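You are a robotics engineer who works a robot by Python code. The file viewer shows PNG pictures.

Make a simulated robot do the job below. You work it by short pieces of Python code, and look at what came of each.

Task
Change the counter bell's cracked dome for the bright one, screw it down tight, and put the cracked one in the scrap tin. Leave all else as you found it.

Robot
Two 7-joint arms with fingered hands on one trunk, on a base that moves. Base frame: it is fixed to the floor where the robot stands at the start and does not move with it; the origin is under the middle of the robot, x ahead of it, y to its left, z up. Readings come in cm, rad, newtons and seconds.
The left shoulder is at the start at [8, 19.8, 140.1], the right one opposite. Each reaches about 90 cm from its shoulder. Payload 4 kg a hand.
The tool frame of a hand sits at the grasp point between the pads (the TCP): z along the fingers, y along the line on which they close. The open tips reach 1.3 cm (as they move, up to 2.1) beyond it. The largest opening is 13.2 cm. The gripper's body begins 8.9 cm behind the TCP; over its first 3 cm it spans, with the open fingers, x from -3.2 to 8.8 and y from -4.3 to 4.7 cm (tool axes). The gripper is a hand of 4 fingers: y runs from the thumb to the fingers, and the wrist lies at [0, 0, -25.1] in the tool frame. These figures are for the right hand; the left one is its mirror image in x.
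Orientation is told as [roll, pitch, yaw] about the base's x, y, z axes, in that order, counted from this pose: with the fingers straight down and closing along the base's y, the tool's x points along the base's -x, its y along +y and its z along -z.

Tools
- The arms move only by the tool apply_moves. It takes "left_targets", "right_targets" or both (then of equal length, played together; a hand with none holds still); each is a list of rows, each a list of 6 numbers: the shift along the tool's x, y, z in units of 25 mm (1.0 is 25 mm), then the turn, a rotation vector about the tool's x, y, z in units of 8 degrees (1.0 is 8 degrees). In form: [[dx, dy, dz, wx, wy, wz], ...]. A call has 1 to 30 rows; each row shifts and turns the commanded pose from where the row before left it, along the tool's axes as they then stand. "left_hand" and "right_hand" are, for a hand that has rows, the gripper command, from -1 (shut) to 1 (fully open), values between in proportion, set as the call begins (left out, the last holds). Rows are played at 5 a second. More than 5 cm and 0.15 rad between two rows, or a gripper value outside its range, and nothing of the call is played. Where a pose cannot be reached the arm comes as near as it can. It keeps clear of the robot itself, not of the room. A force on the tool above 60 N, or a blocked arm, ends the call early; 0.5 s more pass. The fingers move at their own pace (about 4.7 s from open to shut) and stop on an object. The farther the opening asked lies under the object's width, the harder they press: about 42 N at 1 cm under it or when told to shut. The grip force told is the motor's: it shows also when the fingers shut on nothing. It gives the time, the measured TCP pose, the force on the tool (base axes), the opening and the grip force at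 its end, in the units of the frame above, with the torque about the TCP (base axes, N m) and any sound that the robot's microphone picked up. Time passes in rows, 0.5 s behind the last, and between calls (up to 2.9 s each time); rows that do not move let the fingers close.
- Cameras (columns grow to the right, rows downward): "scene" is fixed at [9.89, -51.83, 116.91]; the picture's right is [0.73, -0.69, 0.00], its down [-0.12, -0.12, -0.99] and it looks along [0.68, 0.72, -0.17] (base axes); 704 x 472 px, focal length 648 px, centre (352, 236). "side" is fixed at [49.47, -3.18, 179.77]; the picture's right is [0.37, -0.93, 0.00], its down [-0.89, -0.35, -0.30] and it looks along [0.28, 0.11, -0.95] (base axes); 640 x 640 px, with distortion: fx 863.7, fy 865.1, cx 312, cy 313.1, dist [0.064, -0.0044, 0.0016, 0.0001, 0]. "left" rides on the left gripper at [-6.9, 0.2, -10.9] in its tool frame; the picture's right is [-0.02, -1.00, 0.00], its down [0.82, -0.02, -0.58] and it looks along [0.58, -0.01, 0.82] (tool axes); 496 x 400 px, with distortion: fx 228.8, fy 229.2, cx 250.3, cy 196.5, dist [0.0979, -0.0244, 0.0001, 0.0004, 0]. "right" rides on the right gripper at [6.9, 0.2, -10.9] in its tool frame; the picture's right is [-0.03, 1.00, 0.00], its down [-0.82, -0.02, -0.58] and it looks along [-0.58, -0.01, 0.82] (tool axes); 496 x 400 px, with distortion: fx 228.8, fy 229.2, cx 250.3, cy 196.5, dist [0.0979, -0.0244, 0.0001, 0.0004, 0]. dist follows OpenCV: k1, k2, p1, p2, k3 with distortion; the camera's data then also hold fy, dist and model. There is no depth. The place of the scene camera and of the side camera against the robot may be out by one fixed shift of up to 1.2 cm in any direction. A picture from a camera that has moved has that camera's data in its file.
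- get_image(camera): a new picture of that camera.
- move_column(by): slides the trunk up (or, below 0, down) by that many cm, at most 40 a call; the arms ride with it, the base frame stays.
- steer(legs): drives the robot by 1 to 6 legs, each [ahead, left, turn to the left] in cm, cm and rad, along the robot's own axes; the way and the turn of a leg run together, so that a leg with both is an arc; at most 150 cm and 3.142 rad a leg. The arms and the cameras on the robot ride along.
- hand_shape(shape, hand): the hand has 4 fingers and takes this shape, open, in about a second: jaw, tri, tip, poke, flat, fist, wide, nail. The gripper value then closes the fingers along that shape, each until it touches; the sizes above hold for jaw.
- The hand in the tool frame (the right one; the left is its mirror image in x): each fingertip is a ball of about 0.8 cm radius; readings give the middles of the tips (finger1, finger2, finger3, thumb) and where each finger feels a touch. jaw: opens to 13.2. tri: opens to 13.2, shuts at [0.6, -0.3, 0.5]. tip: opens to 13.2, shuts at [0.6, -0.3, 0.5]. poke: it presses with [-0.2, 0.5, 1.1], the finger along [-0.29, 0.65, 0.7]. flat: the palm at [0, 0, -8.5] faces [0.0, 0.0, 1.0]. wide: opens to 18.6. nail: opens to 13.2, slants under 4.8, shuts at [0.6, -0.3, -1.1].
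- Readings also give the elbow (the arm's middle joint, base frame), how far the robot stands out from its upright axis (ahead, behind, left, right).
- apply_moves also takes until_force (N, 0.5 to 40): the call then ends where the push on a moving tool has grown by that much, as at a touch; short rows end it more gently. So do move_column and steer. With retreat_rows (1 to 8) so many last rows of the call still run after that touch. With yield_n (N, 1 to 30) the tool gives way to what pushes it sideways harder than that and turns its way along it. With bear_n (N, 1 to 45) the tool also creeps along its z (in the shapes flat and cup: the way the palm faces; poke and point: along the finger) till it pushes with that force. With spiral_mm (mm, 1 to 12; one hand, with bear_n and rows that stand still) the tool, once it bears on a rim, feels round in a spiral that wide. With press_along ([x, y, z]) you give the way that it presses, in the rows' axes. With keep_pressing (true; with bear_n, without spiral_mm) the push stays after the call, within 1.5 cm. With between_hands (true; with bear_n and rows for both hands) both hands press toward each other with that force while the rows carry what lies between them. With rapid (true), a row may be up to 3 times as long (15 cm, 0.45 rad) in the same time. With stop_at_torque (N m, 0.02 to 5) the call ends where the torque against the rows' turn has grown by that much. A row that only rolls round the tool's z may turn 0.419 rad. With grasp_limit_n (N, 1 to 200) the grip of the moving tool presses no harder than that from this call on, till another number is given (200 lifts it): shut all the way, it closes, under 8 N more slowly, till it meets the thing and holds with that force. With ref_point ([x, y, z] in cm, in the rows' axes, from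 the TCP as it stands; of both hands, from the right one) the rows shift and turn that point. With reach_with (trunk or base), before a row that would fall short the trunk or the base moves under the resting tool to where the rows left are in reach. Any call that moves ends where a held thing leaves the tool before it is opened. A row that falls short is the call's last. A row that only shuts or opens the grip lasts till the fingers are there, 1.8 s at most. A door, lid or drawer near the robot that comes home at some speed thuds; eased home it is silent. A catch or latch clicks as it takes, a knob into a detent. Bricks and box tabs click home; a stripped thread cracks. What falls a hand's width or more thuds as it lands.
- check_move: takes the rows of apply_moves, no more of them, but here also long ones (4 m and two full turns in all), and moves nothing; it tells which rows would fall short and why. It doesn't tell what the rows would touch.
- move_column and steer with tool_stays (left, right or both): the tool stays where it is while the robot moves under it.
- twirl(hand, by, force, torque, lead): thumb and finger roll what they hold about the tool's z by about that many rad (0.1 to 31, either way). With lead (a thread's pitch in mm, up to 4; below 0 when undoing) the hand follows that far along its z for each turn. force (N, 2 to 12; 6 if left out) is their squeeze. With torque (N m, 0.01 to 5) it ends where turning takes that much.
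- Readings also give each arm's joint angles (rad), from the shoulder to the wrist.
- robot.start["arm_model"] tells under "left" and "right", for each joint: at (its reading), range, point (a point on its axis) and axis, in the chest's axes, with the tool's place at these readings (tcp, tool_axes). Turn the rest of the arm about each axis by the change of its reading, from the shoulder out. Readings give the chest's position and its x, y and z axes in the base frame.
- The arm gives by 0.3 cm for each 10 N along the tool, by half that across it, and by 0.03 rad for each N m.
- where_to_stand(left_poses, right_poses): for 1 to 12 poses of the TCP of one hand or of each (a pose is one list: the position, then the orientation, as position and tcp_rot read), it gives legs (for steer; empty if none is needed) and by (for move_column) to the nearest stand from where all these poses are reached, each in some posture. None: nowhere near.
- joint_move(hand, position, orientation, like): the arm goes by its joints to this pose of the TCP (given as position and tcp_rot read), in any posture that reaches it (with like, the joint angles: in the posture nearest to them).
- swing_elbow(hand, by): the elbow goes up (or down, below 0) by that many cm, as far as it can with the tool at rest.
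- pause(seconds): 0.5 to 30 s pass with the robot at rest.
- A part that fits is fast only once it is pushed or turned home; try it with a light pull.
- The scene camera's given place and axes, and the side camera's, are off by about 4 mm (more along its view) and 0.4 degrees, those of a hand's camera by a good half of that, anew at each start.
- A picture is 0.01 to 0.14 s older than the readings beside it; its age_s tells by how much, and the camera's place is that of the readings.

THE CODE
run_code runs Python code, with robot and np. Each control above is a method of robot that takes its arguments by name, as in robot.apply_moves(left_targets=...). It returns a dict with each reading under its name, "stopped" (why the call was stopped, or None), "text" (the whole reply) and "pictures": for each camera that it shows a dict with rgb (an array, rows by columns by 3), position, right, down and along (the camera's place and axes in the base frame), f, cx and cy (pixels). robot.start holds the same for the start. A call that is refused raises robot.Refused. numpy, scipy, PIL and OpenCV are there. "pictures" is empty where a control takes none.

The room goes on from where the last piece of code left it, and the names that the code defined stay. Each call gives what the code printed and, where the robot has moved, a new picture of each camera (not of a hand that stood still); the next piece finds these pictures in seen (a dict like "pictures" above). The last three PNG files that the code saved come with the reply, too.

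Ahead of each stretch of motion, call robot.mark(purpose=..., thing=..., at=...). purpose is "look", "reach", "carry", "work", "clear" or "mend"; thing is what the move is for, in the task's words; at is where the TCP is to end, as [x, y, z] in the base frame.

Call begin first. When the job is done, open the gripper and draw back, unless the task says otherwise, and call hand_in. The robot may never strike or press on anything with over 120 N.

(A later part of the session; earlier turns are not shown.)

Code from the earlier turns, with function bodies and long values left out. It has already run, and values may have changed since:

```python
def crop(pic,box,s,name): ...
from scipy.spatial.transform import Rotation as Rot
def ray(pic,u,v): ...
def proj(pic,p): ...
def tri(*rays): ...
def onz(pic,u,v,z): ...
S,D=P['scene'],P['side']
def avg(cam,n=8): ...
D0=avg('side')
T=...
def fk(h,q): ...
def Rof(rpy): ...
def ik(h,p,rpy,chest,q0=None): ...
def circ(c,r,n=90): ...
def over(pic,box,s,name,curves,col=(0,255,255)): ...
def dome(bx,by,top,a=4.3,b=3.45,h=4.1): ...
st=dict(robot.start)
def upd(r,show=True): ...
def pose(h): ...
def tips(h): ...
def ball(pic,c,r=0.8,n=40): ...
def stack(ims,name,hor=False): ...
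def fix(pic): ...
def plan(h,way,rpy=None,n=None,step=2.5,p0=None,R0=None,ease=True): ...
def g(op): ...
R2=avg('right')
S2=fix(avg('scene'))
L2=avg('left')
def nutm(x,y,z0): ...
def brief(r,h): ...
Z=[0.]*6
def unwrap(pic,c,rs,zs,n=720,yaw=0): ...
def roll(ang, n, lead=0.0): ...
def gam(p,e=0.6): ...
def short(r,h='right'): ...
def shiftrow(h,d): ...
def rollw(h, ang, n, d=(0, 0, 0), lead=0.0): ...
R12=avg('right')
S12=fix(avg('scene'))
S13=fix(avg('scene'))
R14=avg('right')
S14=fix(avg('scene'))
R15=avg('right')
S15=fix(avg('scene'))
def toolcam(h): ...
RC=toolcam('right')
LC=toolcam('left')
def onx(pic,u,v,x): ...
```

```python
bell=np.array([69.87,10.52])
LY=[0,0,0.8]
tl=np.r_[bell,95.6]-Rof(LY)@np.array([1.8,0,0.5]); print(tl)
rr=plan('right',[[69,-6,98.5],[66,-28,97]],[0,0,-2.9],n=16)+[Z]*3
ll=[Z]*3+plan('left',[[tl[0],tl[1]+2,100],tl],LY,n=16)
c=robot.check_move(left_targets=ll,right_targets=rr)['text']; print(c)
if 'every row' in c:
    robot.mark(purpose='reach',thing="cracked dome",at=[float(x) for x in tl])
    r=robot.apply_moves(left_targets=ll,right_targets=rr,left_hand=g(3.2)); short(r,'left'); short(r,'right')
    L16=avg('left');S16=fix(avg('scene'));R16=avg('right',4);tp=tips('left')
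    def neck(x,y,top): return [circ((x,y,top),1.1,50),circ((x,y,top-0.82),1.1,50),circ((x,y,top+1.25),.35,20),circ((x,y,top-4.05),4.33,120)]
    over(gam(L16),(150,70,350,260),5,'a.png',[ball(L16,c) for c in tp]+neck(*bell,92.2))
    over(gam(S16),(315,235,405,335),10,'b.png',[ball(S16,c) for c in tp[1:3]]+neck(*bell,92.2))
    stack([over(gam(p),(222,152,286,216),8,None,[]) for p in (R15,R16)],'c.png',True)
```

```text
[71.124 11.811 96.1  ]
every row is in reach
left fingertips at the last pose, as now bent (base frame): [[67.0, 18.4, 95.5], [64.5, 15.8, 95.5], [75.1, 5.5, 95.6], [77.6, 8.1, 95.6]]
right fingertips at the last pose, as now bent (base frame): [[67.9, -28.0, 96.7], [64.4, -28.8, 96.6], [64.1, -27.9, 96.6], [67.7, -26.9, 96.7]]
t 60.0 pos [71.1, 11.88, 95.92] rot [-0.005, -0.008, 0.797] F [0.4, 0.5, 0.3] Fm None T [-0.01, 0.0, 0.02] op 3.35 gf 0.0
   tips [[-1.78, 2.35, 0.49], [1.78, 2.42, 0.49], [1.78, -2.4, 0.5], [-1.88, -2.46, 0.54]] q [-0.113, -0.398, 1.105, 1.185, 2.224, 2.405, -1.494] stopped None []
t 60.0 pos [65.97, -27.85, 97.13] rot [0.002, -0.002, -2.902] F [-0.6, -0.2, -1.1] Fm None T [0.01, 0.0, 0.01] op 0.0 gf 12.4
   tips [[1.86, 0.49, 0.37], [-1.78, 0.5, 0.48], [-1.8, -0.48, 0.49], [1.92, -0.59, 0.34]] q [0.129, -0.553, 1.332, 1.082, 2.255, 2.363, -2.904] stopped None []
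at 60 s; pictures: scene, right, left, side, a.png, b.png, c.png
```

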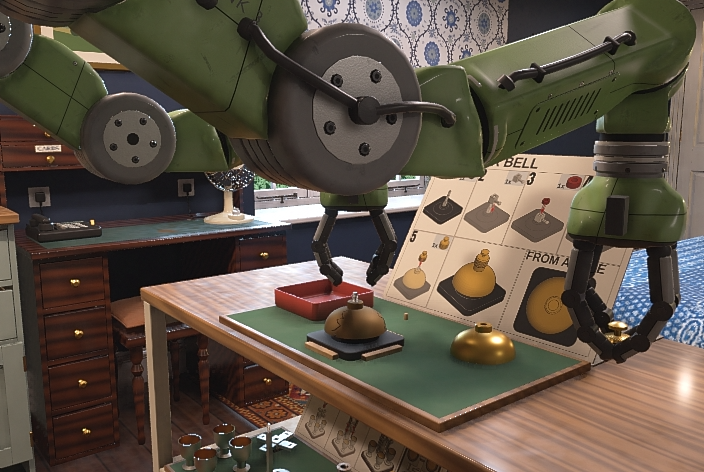

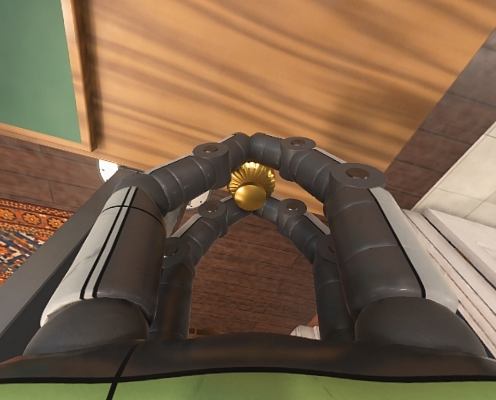

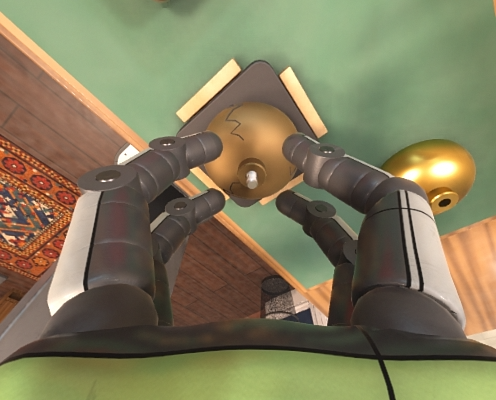

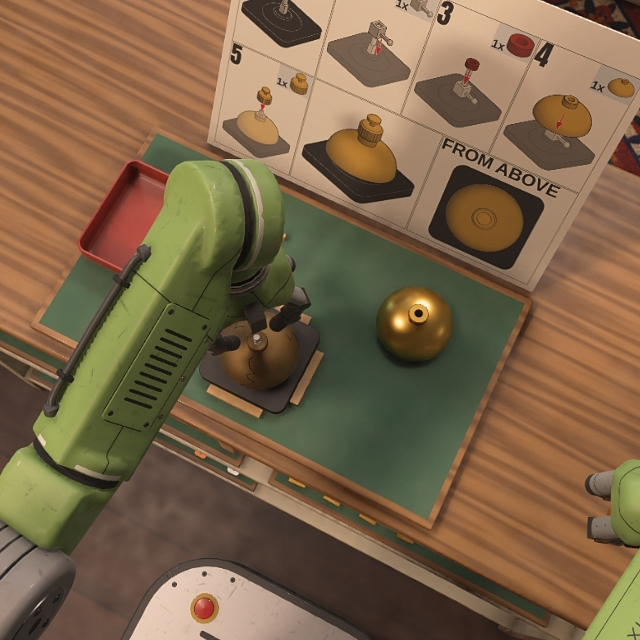

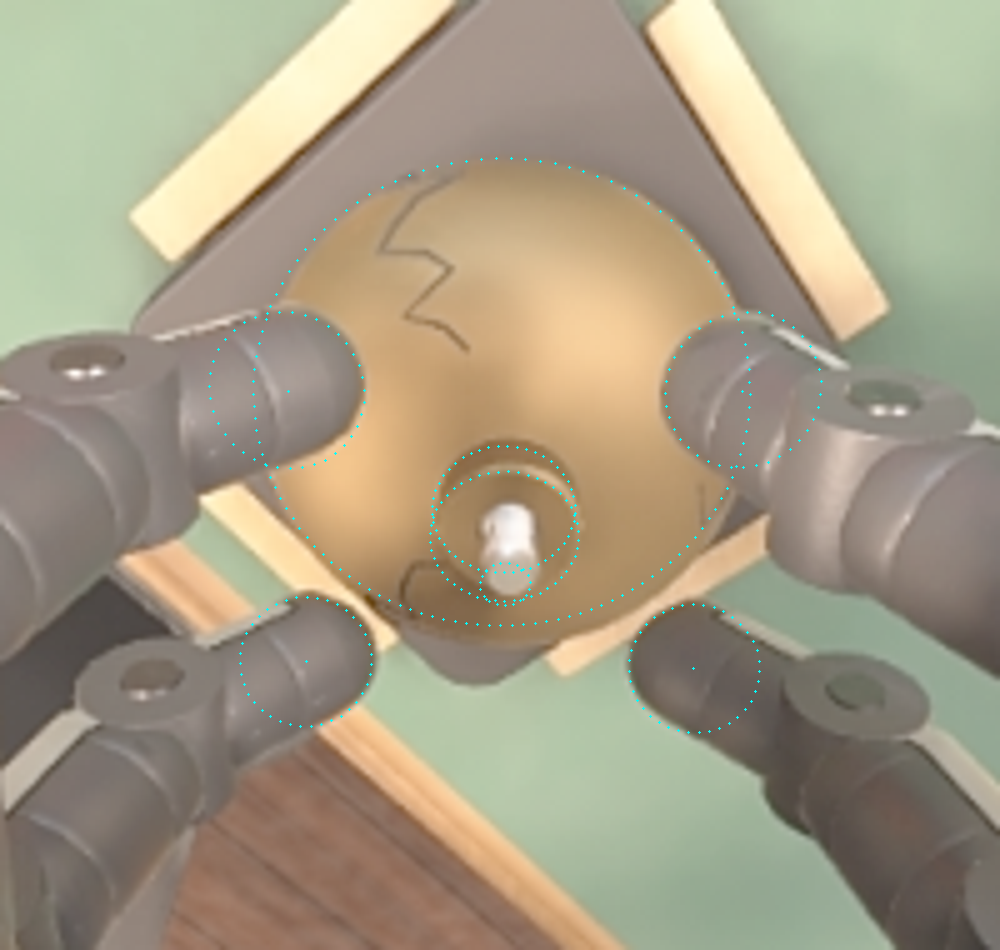

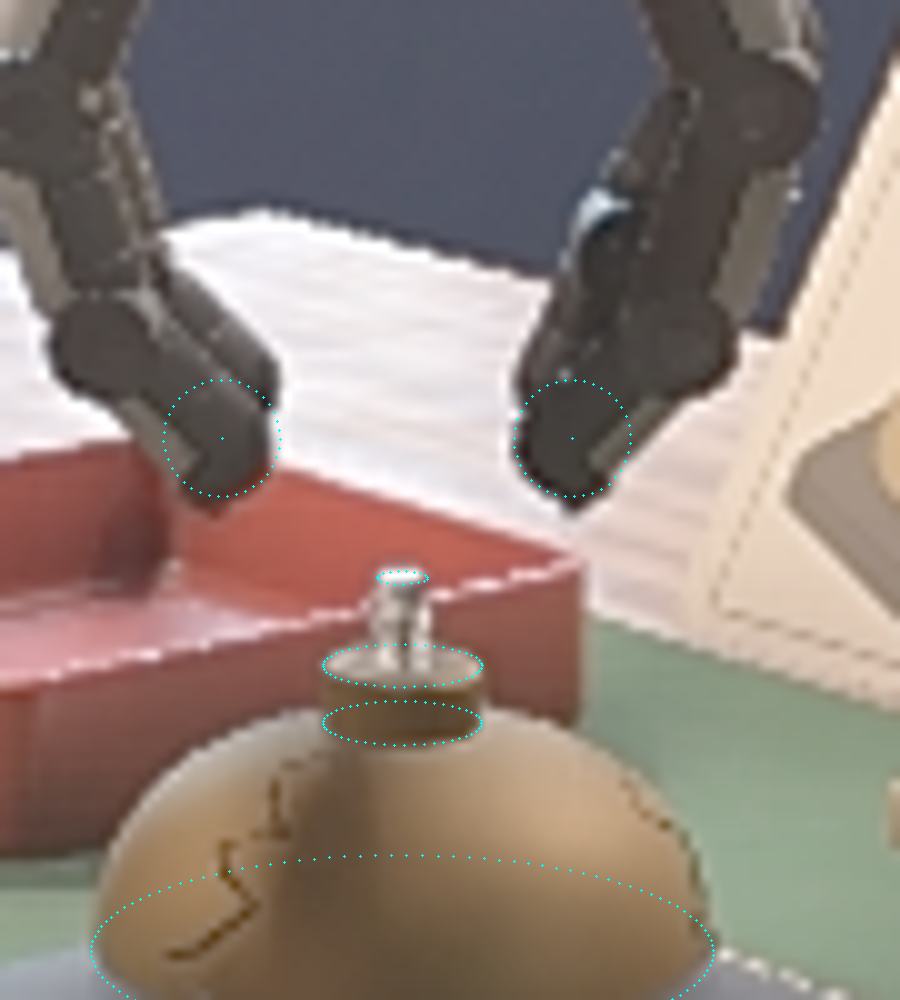

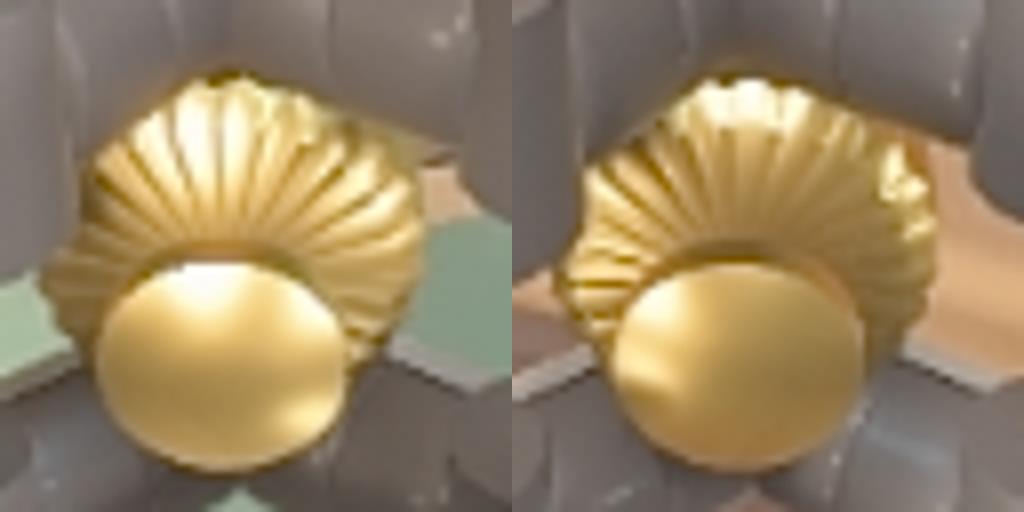

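```python
robot.mark(purpose='reach',thing="cracked dome",at=[71.12,11.81,92.45])
short(robot.apply_moves(left_targets=plan('left',[[71.14,11.83,92.42]],None,n=6),until_force=4),'left')
L17=avg('left');S17=fix(avg('scene'));tp=tips('left')
over(gam(L17),(170,120,330,250),6,'a.png',[ball(L17,c) for c in tp]+neck(*bell,92.2)[:2])
over(gam(S17),(320,270,390,330),14,'b.png',[ball(S17,c) for c in tp[1:3]])
print(tp)
```

```text
t 62.0 pos [71.03, 11.92, 92.58] rot [-0.003, -0.005, 0.798] F [-0.2, 0.3, 0.6] Fm None T [-0.02, 0.04, -0.03] op 3.35 gf 0.0
   tips [[-1.78, 2.35, 0.49], [1.78, 2.42, 0.49], [1.78, -2.4, 0.5], [-1.88, -2.46, 0.54]] q [-0.113, -0.361, 0.99, 1.194, 2.306, 2.286, -1.412] stopped None []
[[70.593 14.836 92.092]
 [68.057 12.336 92.074]
 [71.508  8.971 92.078]
 [74.107 11.549 92.057]]
at 62 s; pictures: scene, left, side, a.png, b.png
```

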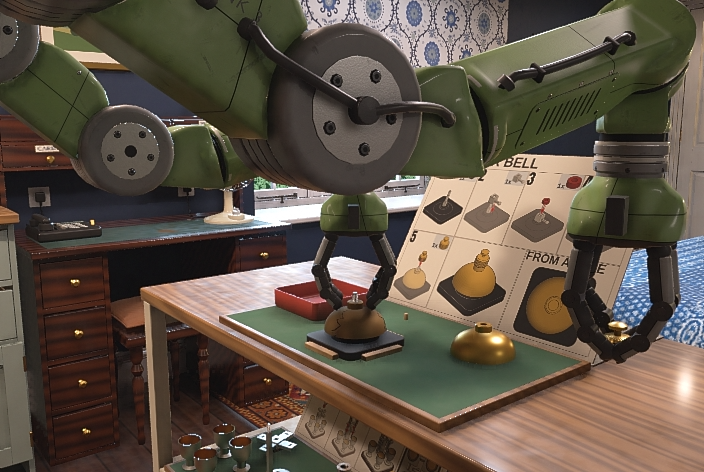

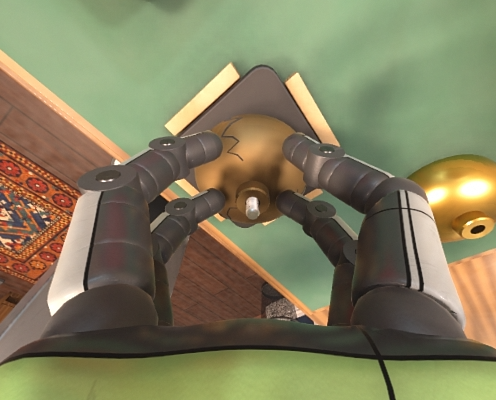

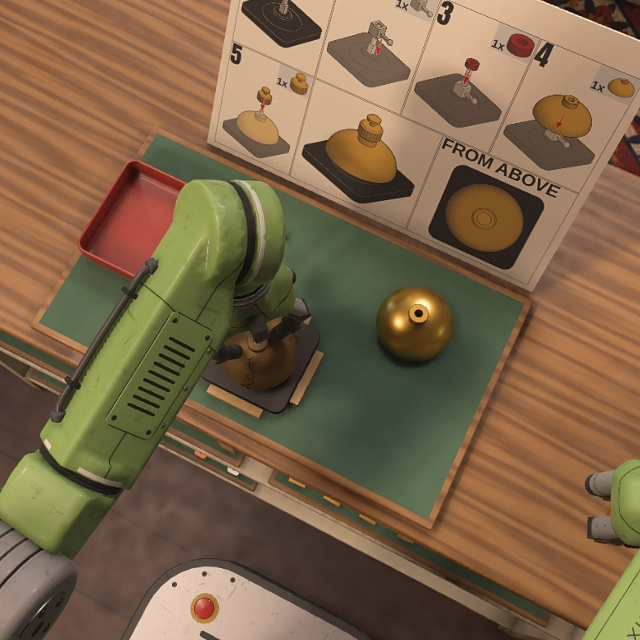

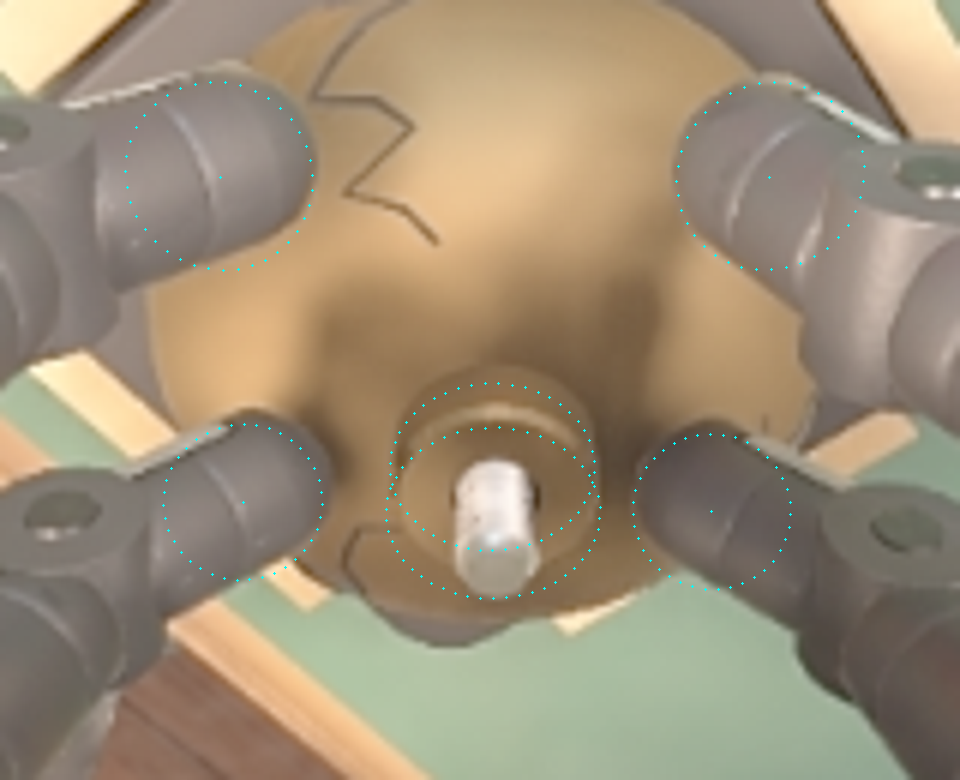

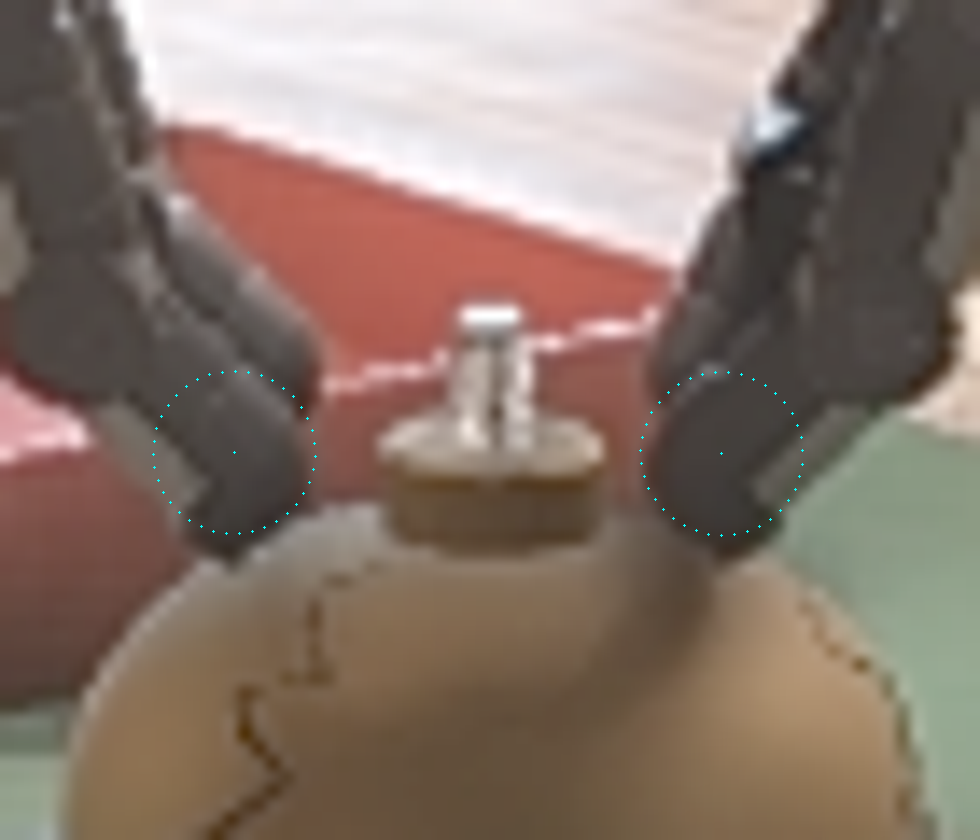

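```python
short(robot.apply_moves(left_targets=[[-0.06/2.5,-0.14/2.5,0.04/2.5,0,0,0],Z,Z,Z],left_hand=-1,grasp_limit_n=14),'left')
L18=avg('left');S18=fix(avg('scene'));tp=tips('left')
over(gam(L18),(170,120,330,250),6,'a.png',[ball(L18,c) for c in tp])
over(gam(S18),(320,270,390,350),12,'b.png',[])
```

```text
t 63.2 pos [71.33, 11.85, 92.74] rot [-0.006, -0.004, 0.795] F [-1.2, -0.2, 6.3] Fm [-0.32, 0.28, 3.68] T [-0.06, 0.18, 0.0] op 0.95 gf 0.2
   tips [[-1.82, 1.26, 0.55], [1.82, 1.96, 0.55], [1.84, -1.61, 0.63], [-1.76, -1.14, 0.57]] q [-0.112, -0.351, 0.991, 1.187, 2.306, 2.29, -1.415] stopped None ['left_touch: [-, [2.11, 1.84, 1.53], [1.66, -1.51, 1.29], -]']
at 63 s; pictures: scene, left, side, a.png, b.png
```

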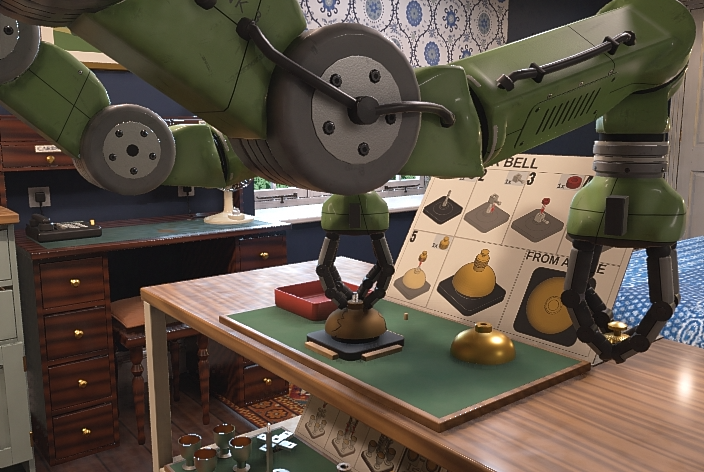

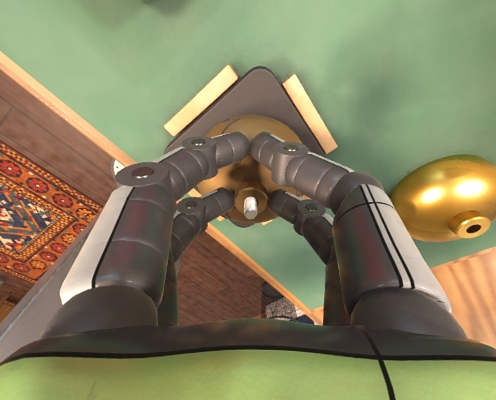

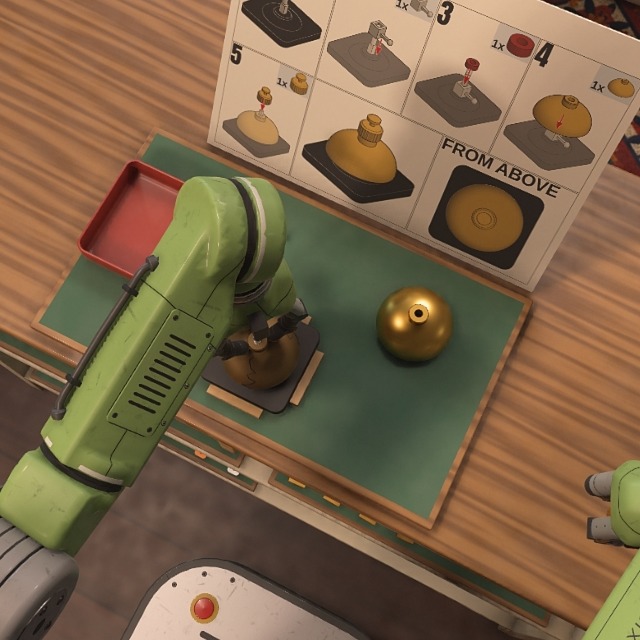

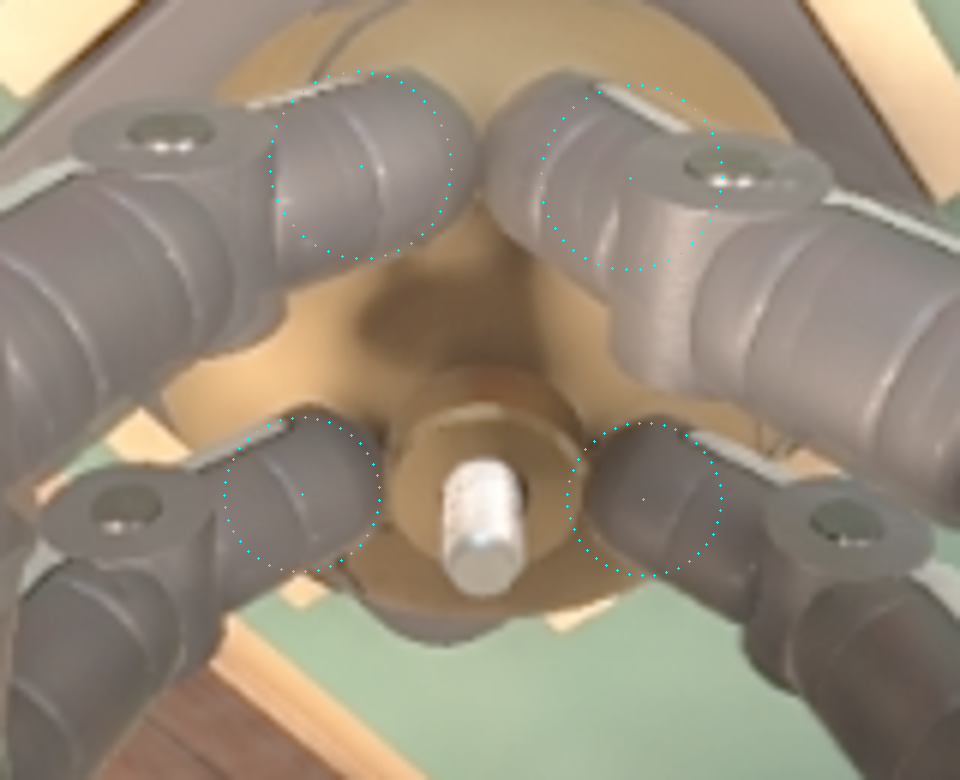

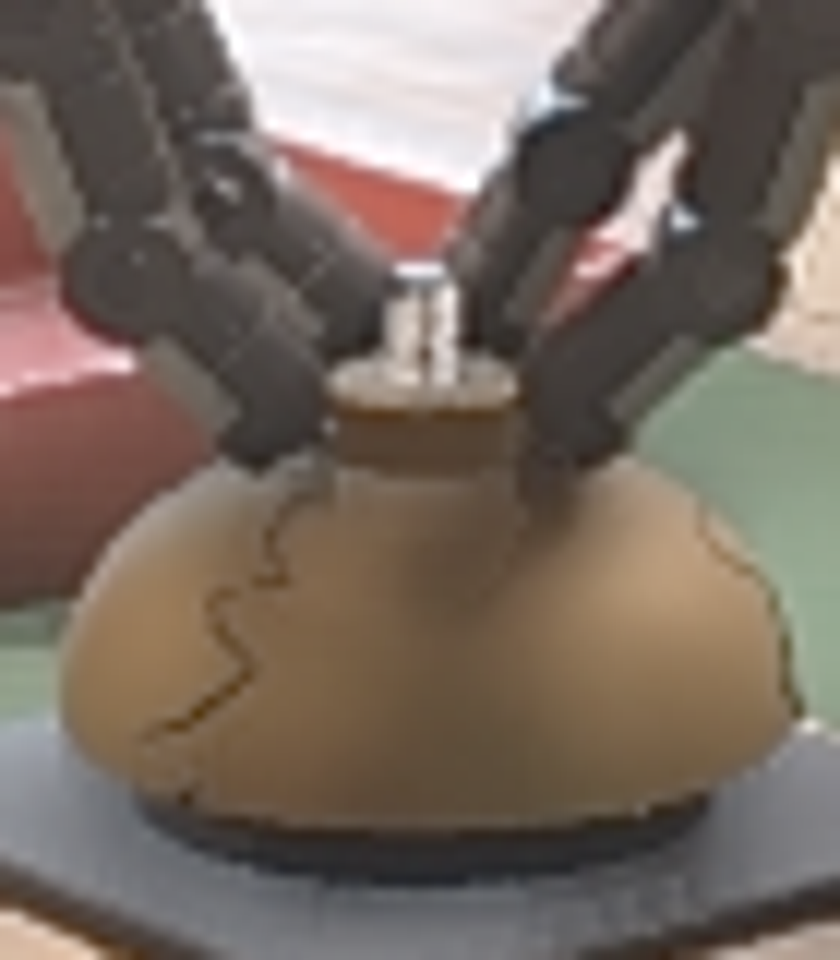

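```python
robot.mark(purpose='carry',thing="cracked dome",at=[71.3,11.85,94.4])
short(robot.apply_moves(left_targets=[[0,0,-d/2.5,0,0,0] for d in (0.1,0.2,0.3,0.4,0.4,0.4)]),'left')
L19=avg('left');S19=fix(avg('scene'));tp=tips('left')
over(gam(L19),(170,120,330,250),6,'a.png',[ball(L19,c) for c in tp])
over(gam(S19),(305,260,405,365),9,'b.png',[])
```

```text
t 65.2 pos [71.07, 11.92, 94.43] rot [-0.004, -0.008, 0.798] F [-0.1, 0.3, -0.3] Fm None T [-0.03, -0.02, -0.04] op 0.38 gf 0.0
   tips [[-1.79, 0.83, 0.56], [1.8, 1.12, 0.35], [1.76, -1.17, 0.39], [-1.79, -0.58, 0.52]] q [-0.112, -0.372, 1.044, 1.187, 2.264, 2.347, -1.454] stopped None []
at 65 s; pictures: scene, left, side, a.png, b.png
```

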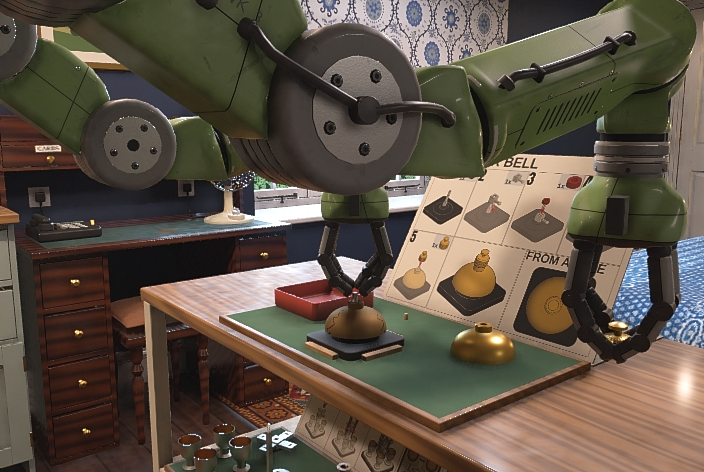

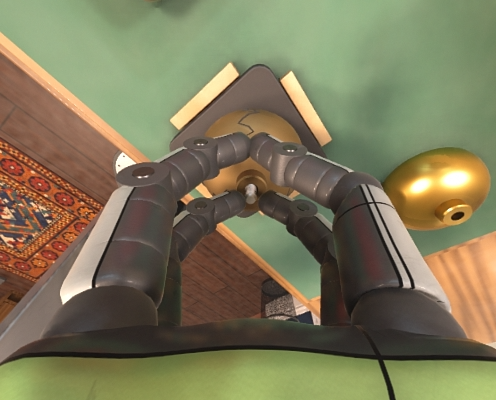

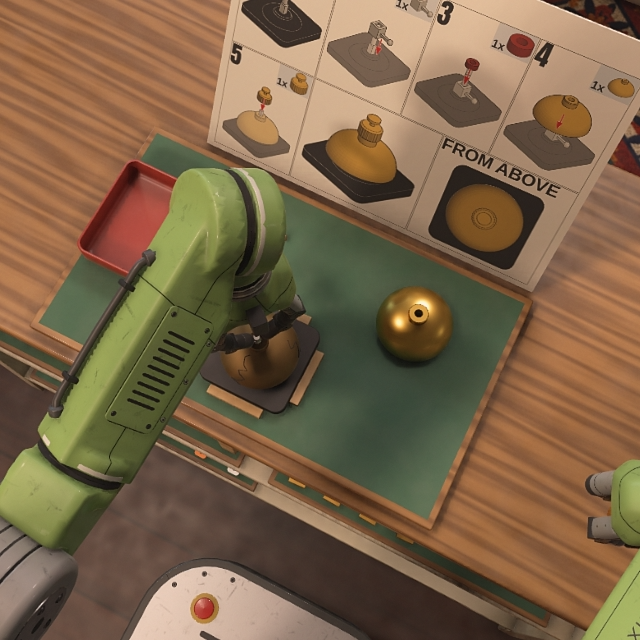

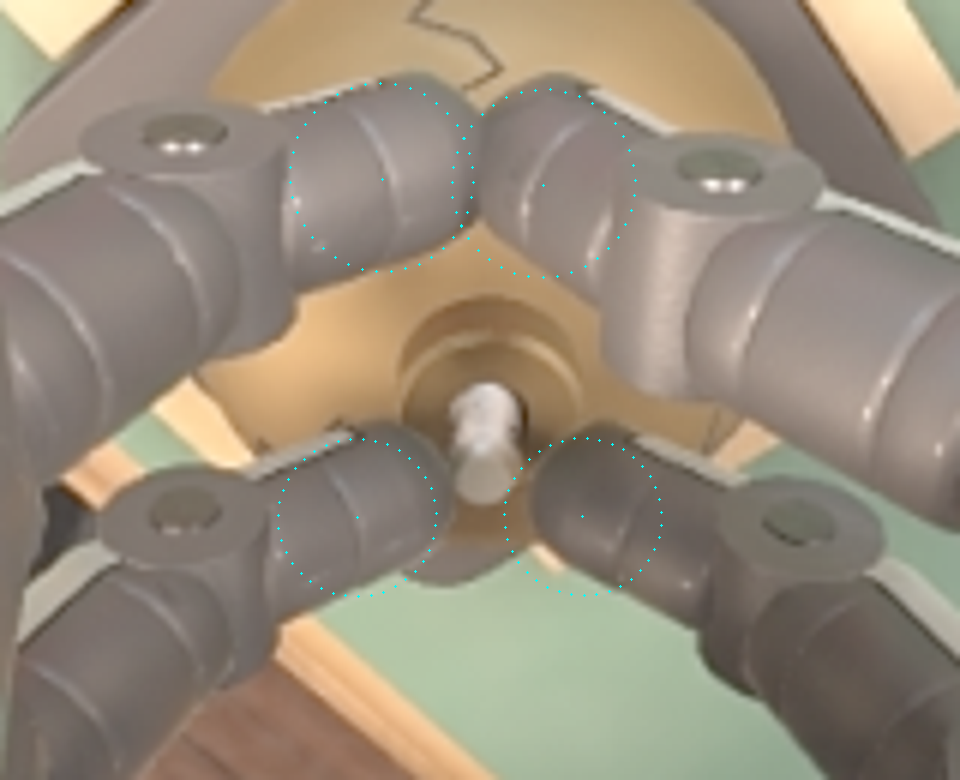

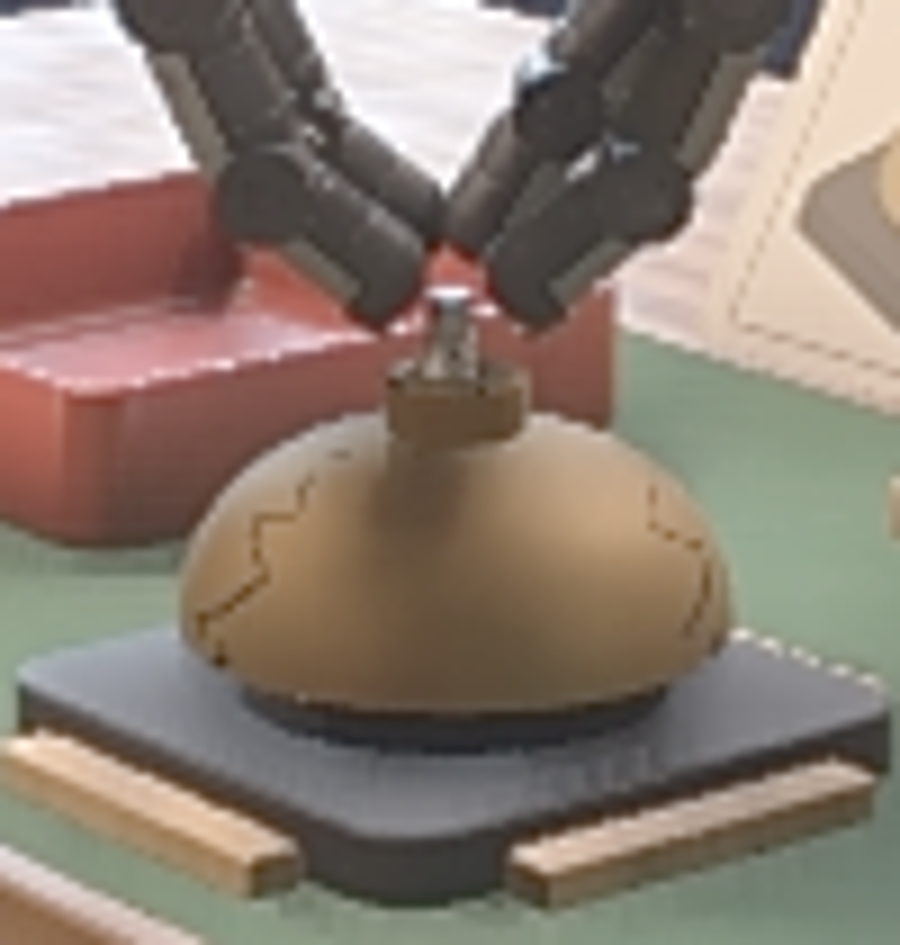

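```python
LY=[0,0,0.705]
tl=np.array([69.92,10.47,89.7])
robot.mark(purpose='mend',thing="cracked dome",at=[float(x) for x in tl])
ll=[[0,0,-0.02,0,0,0]]*3+plan('left',[[tl[0],tl[1],94.2],tl-[0,0,0.15]],LY,n=18)
short(robot.apply_moves(left_targets=ll,left_hand=g(9.4),until_force=6),'left')
L20=avg('left');S20=fix(avg('scene'));tp=tips('left')
over(gam(L20),(110,90,390,290),4,'a.png',[ball(L20,c) for c in tp]+neck(*bell,92.2))
over(gam(S20),(290,270,420,365),8,'b.png',[ball(S20,c) for c in tp[1:3]]+neck(*bell,92.2))
```

```text
t 71.1 pos [70.12, 10.41, 89.5] rot [-0.006, 0.006, 0.707] F [0.7, 0.3, 0.9] Fm None T [0.0, -0.03, -0.01] op 9.21 gf 0.1
   tips [[-1.82, 5.47, 0.67], [1.83, 5.45, 0.57], [1.83, -5.49, 0.52], [-1.87, -5.52, 0.52]] q [-0.152, -0.347, 0.906, 1.194, 2.384, 2.18, -1.396] stopped None []
at 71 s; pictures: scene, left, side, a.png, b.png
```

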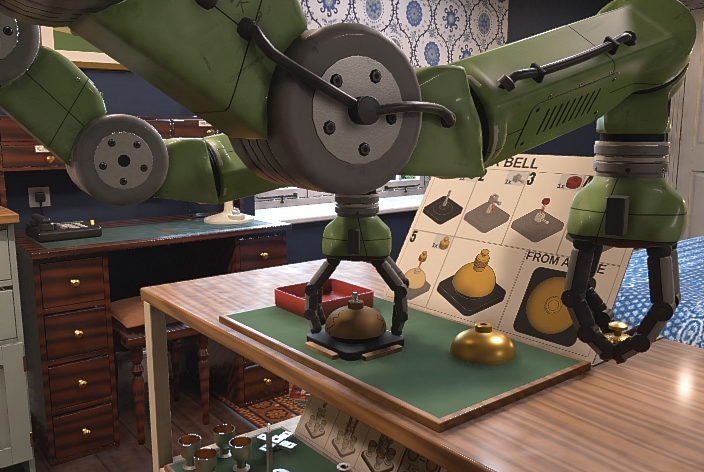

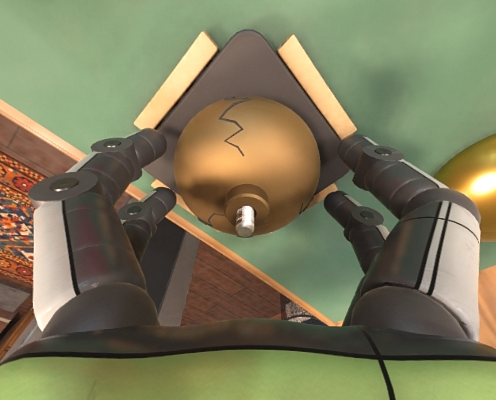

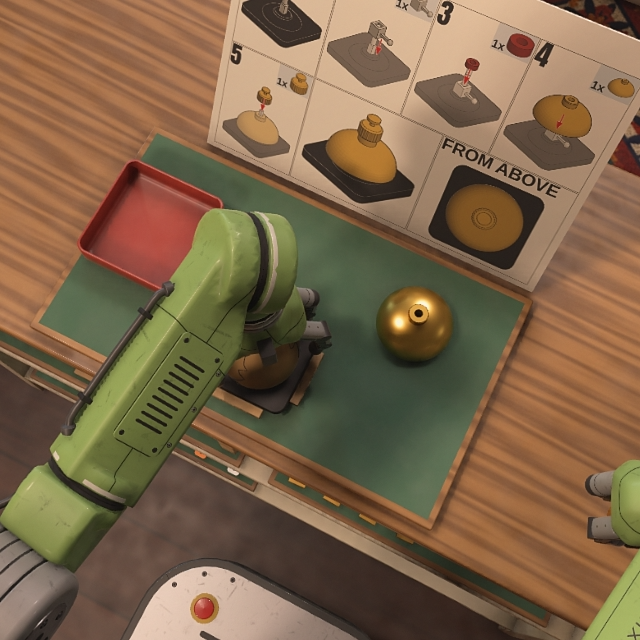

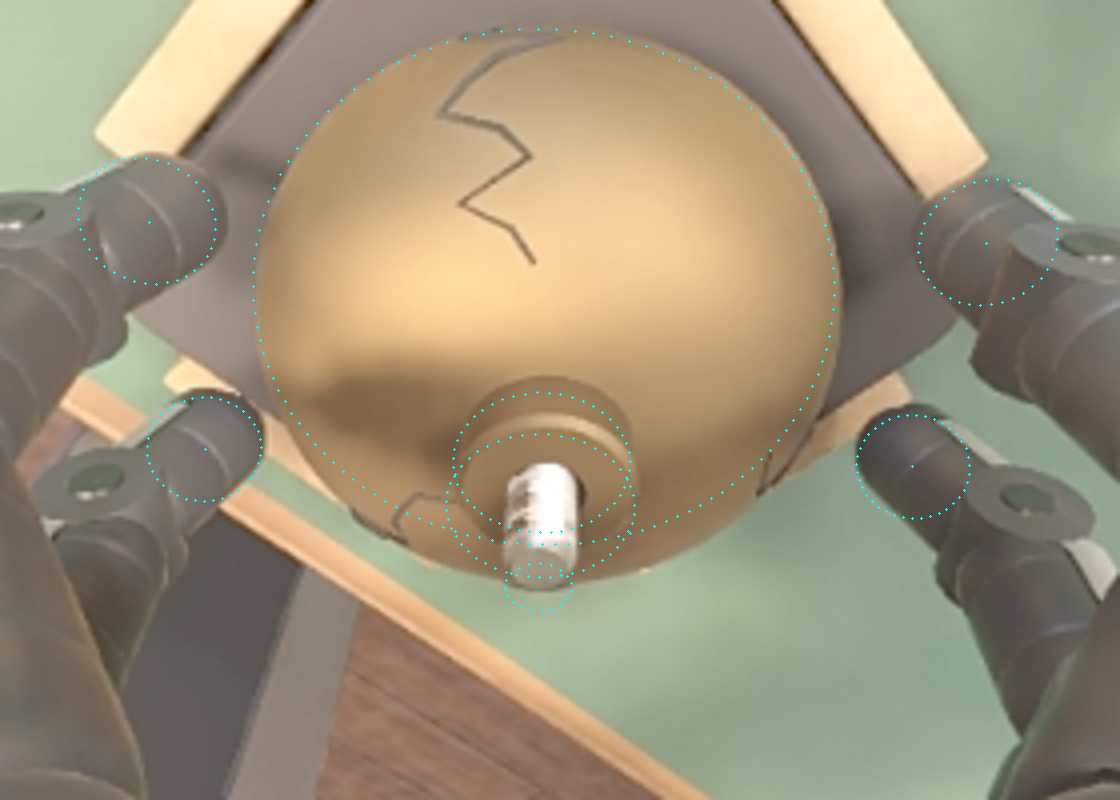

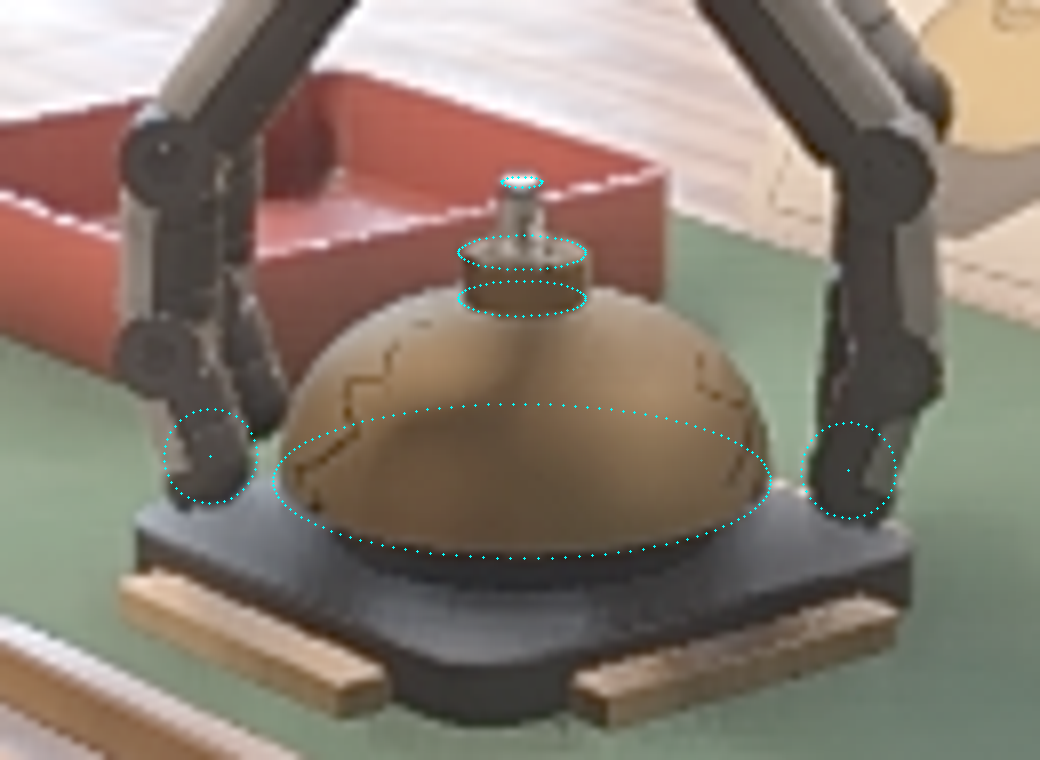

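```python
short(robot.apply_moves(left_targets=[[0,0.15/2.5,0,0,0,0],Z,Z,Z,Z,Z],left_hand=-1,grasp_limit_n=14),'left')
L21=avg('left');S21=fix(avg('scene'));tp=tips('left')
over(gam(L21),(110,90,390,290),4,'a.png',[ball(L21,c) for c in tp])
over(gam(S21),(290,270,420,365),8,'b.png',[])
```

```text
t 72.7 pos [70.09, 10.34, 89.57] rot [-0.004, 0.006, 0.707] F [0.0, 1.0, 1.4] Fm [-0.45, 0.41, 0.06] T [0.03, 0.01, 0.0] op 6.88 gf 14.1
   tips [[-1.76, 4.32, 0.54], [1.78, 4.37, 0.62], [1.78, -4.16, 0.51], [-1.79, -4.14, 0.53]] q [-0.15, -0.351, 0.908, 1.197, 2.384, 2.182, -1.398] stopped None ['left_touch: [[-1.75, 3.8, 0.69], [1.73, 3.85, 0.66], [1.7, -3.61, 0.65], [-1.7, -3.53, 0.72]]']
at 73 s; pictures: scene, left, side, a.png, b.png
```

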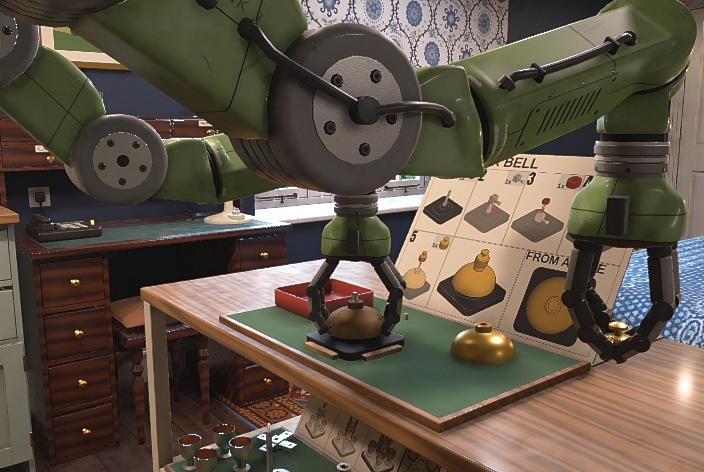

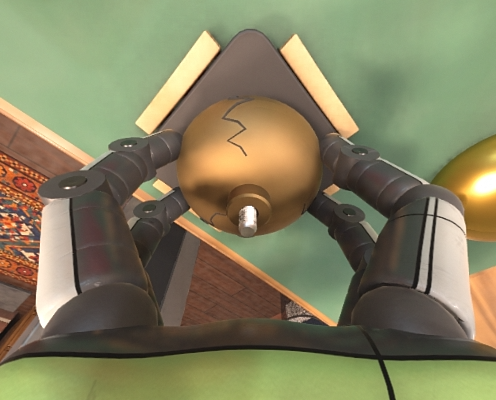

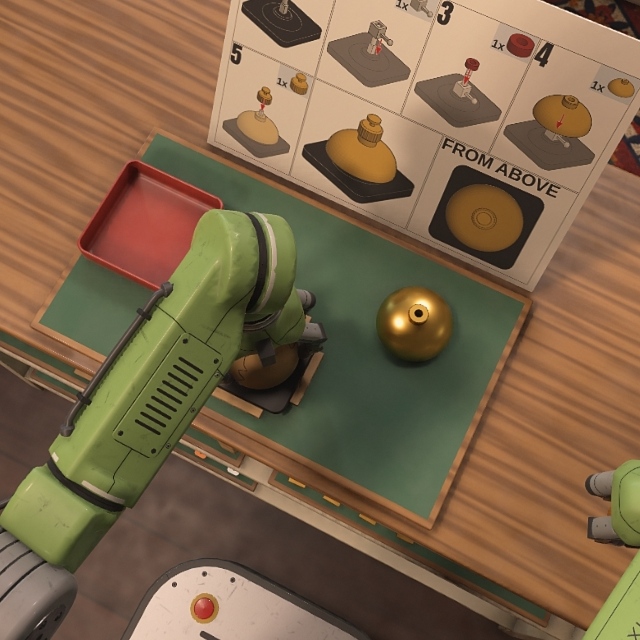

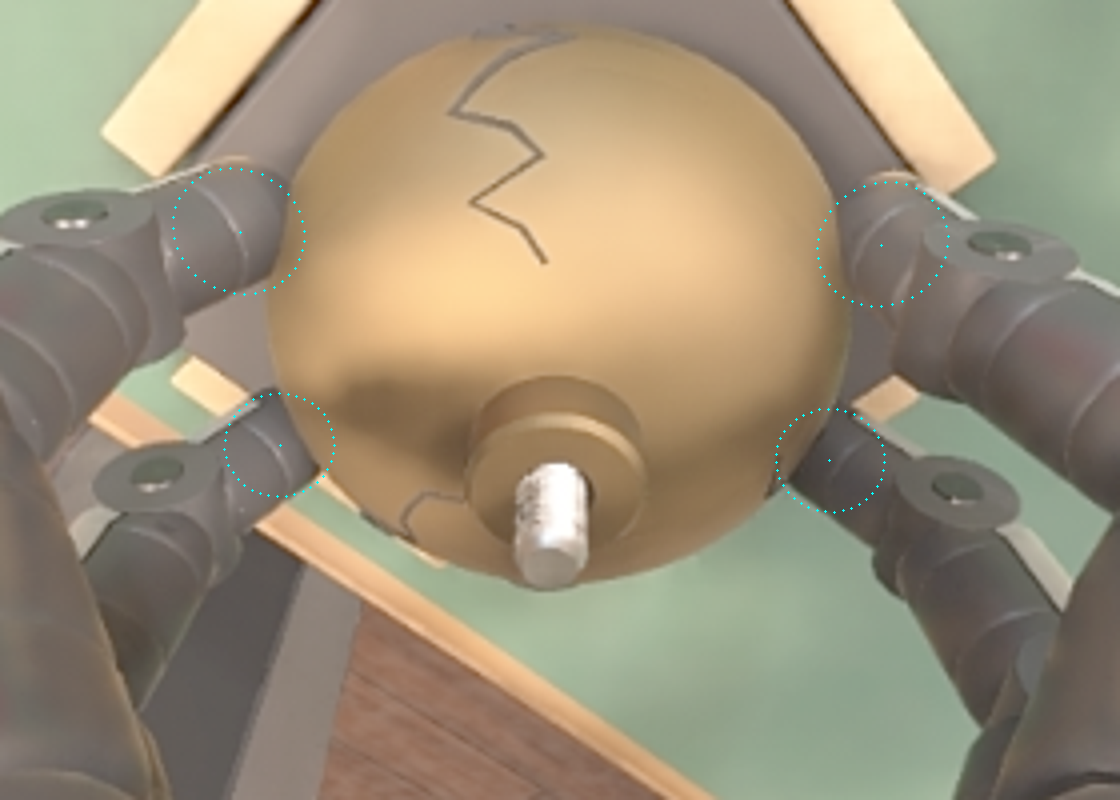

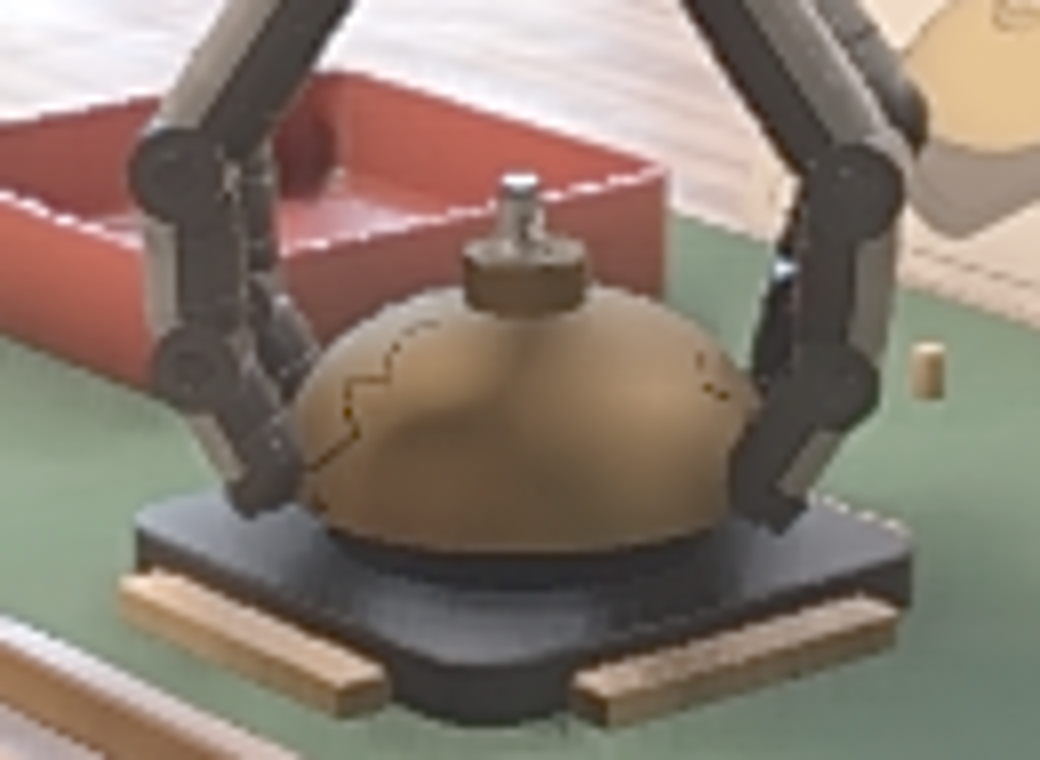

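```python
cmd={'left':[np.array([70.05,10.43,89.54]),Rof(LY)]}
seat_left=cmd['left'][0].copy()
def track(h,rows):
    p,R=cmd[h]; p=p.copy()
    for r in rows:
        p=p+R@np.array(r[:3])*2.5; R=R@Rot.from_rotvec(np.radians(np.array(r[3:])*8)).as_matrix()
    cmd[h]=[p,R]
def cplan(h,way,rpy=None,**k): return plan(h,way,rpy,p0=cmd[h][0],R0=cmd[h][1],**k)
def go(h,rows,**k):
    r=robot.apply_moves(**{h+'_targets':rows},**k); short(r,h)
    if r['stopped'] is None: track(h,rows)
    else: cmd[h]=list(pose(h))
    print('   cmd',cmd[h][0]); return r
robot.mark(purpose='carry',thing="cracked dome",at=[70.05,10.43,96.1])
go('left',[[0,0,-d/2.5,0,0,0] for d in (0.15,0.3,0.4,0.45)+(0.5,)*10+(0.3,)],until_force=4.5)
L22=avg('left');S22=fix(avg('scene'));tp=tips('left')
over(gam(L22),(110,90,390,290),4,'a.png',[])
over(gam(S22),(290,235,420,365),8,'b.png',[])
```

```text
t 76.2 pos [69.98, 10.68, 96.22] rot [0.004, 0.006, 0.705] F [0.4, -0.2, -1.6] Fm None T [-0.02, 0.03, 0.02] op 6.59 gf 14.1
   tips [[-1.81, 4.17, 0.51], [1.89, 4.15, 0.45], [1.74, -4.13, 0.49], [-1.87, -4.04, 0.45]] q [-0.148, -0.424, 1.133, 1.185, 2.206, 2.438, -1.573] stopped None ['left_touch: [[-1.71, 3.68, 0.68], [1.76, 3.72, 0.65], [1.77, -3.56, 0.66], [-1.81, -3.61, 0.62]]']
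   cmd [70.05 10.43 96.14]
at 76 s; pictures: scene, left, side, a.png, b.png
```

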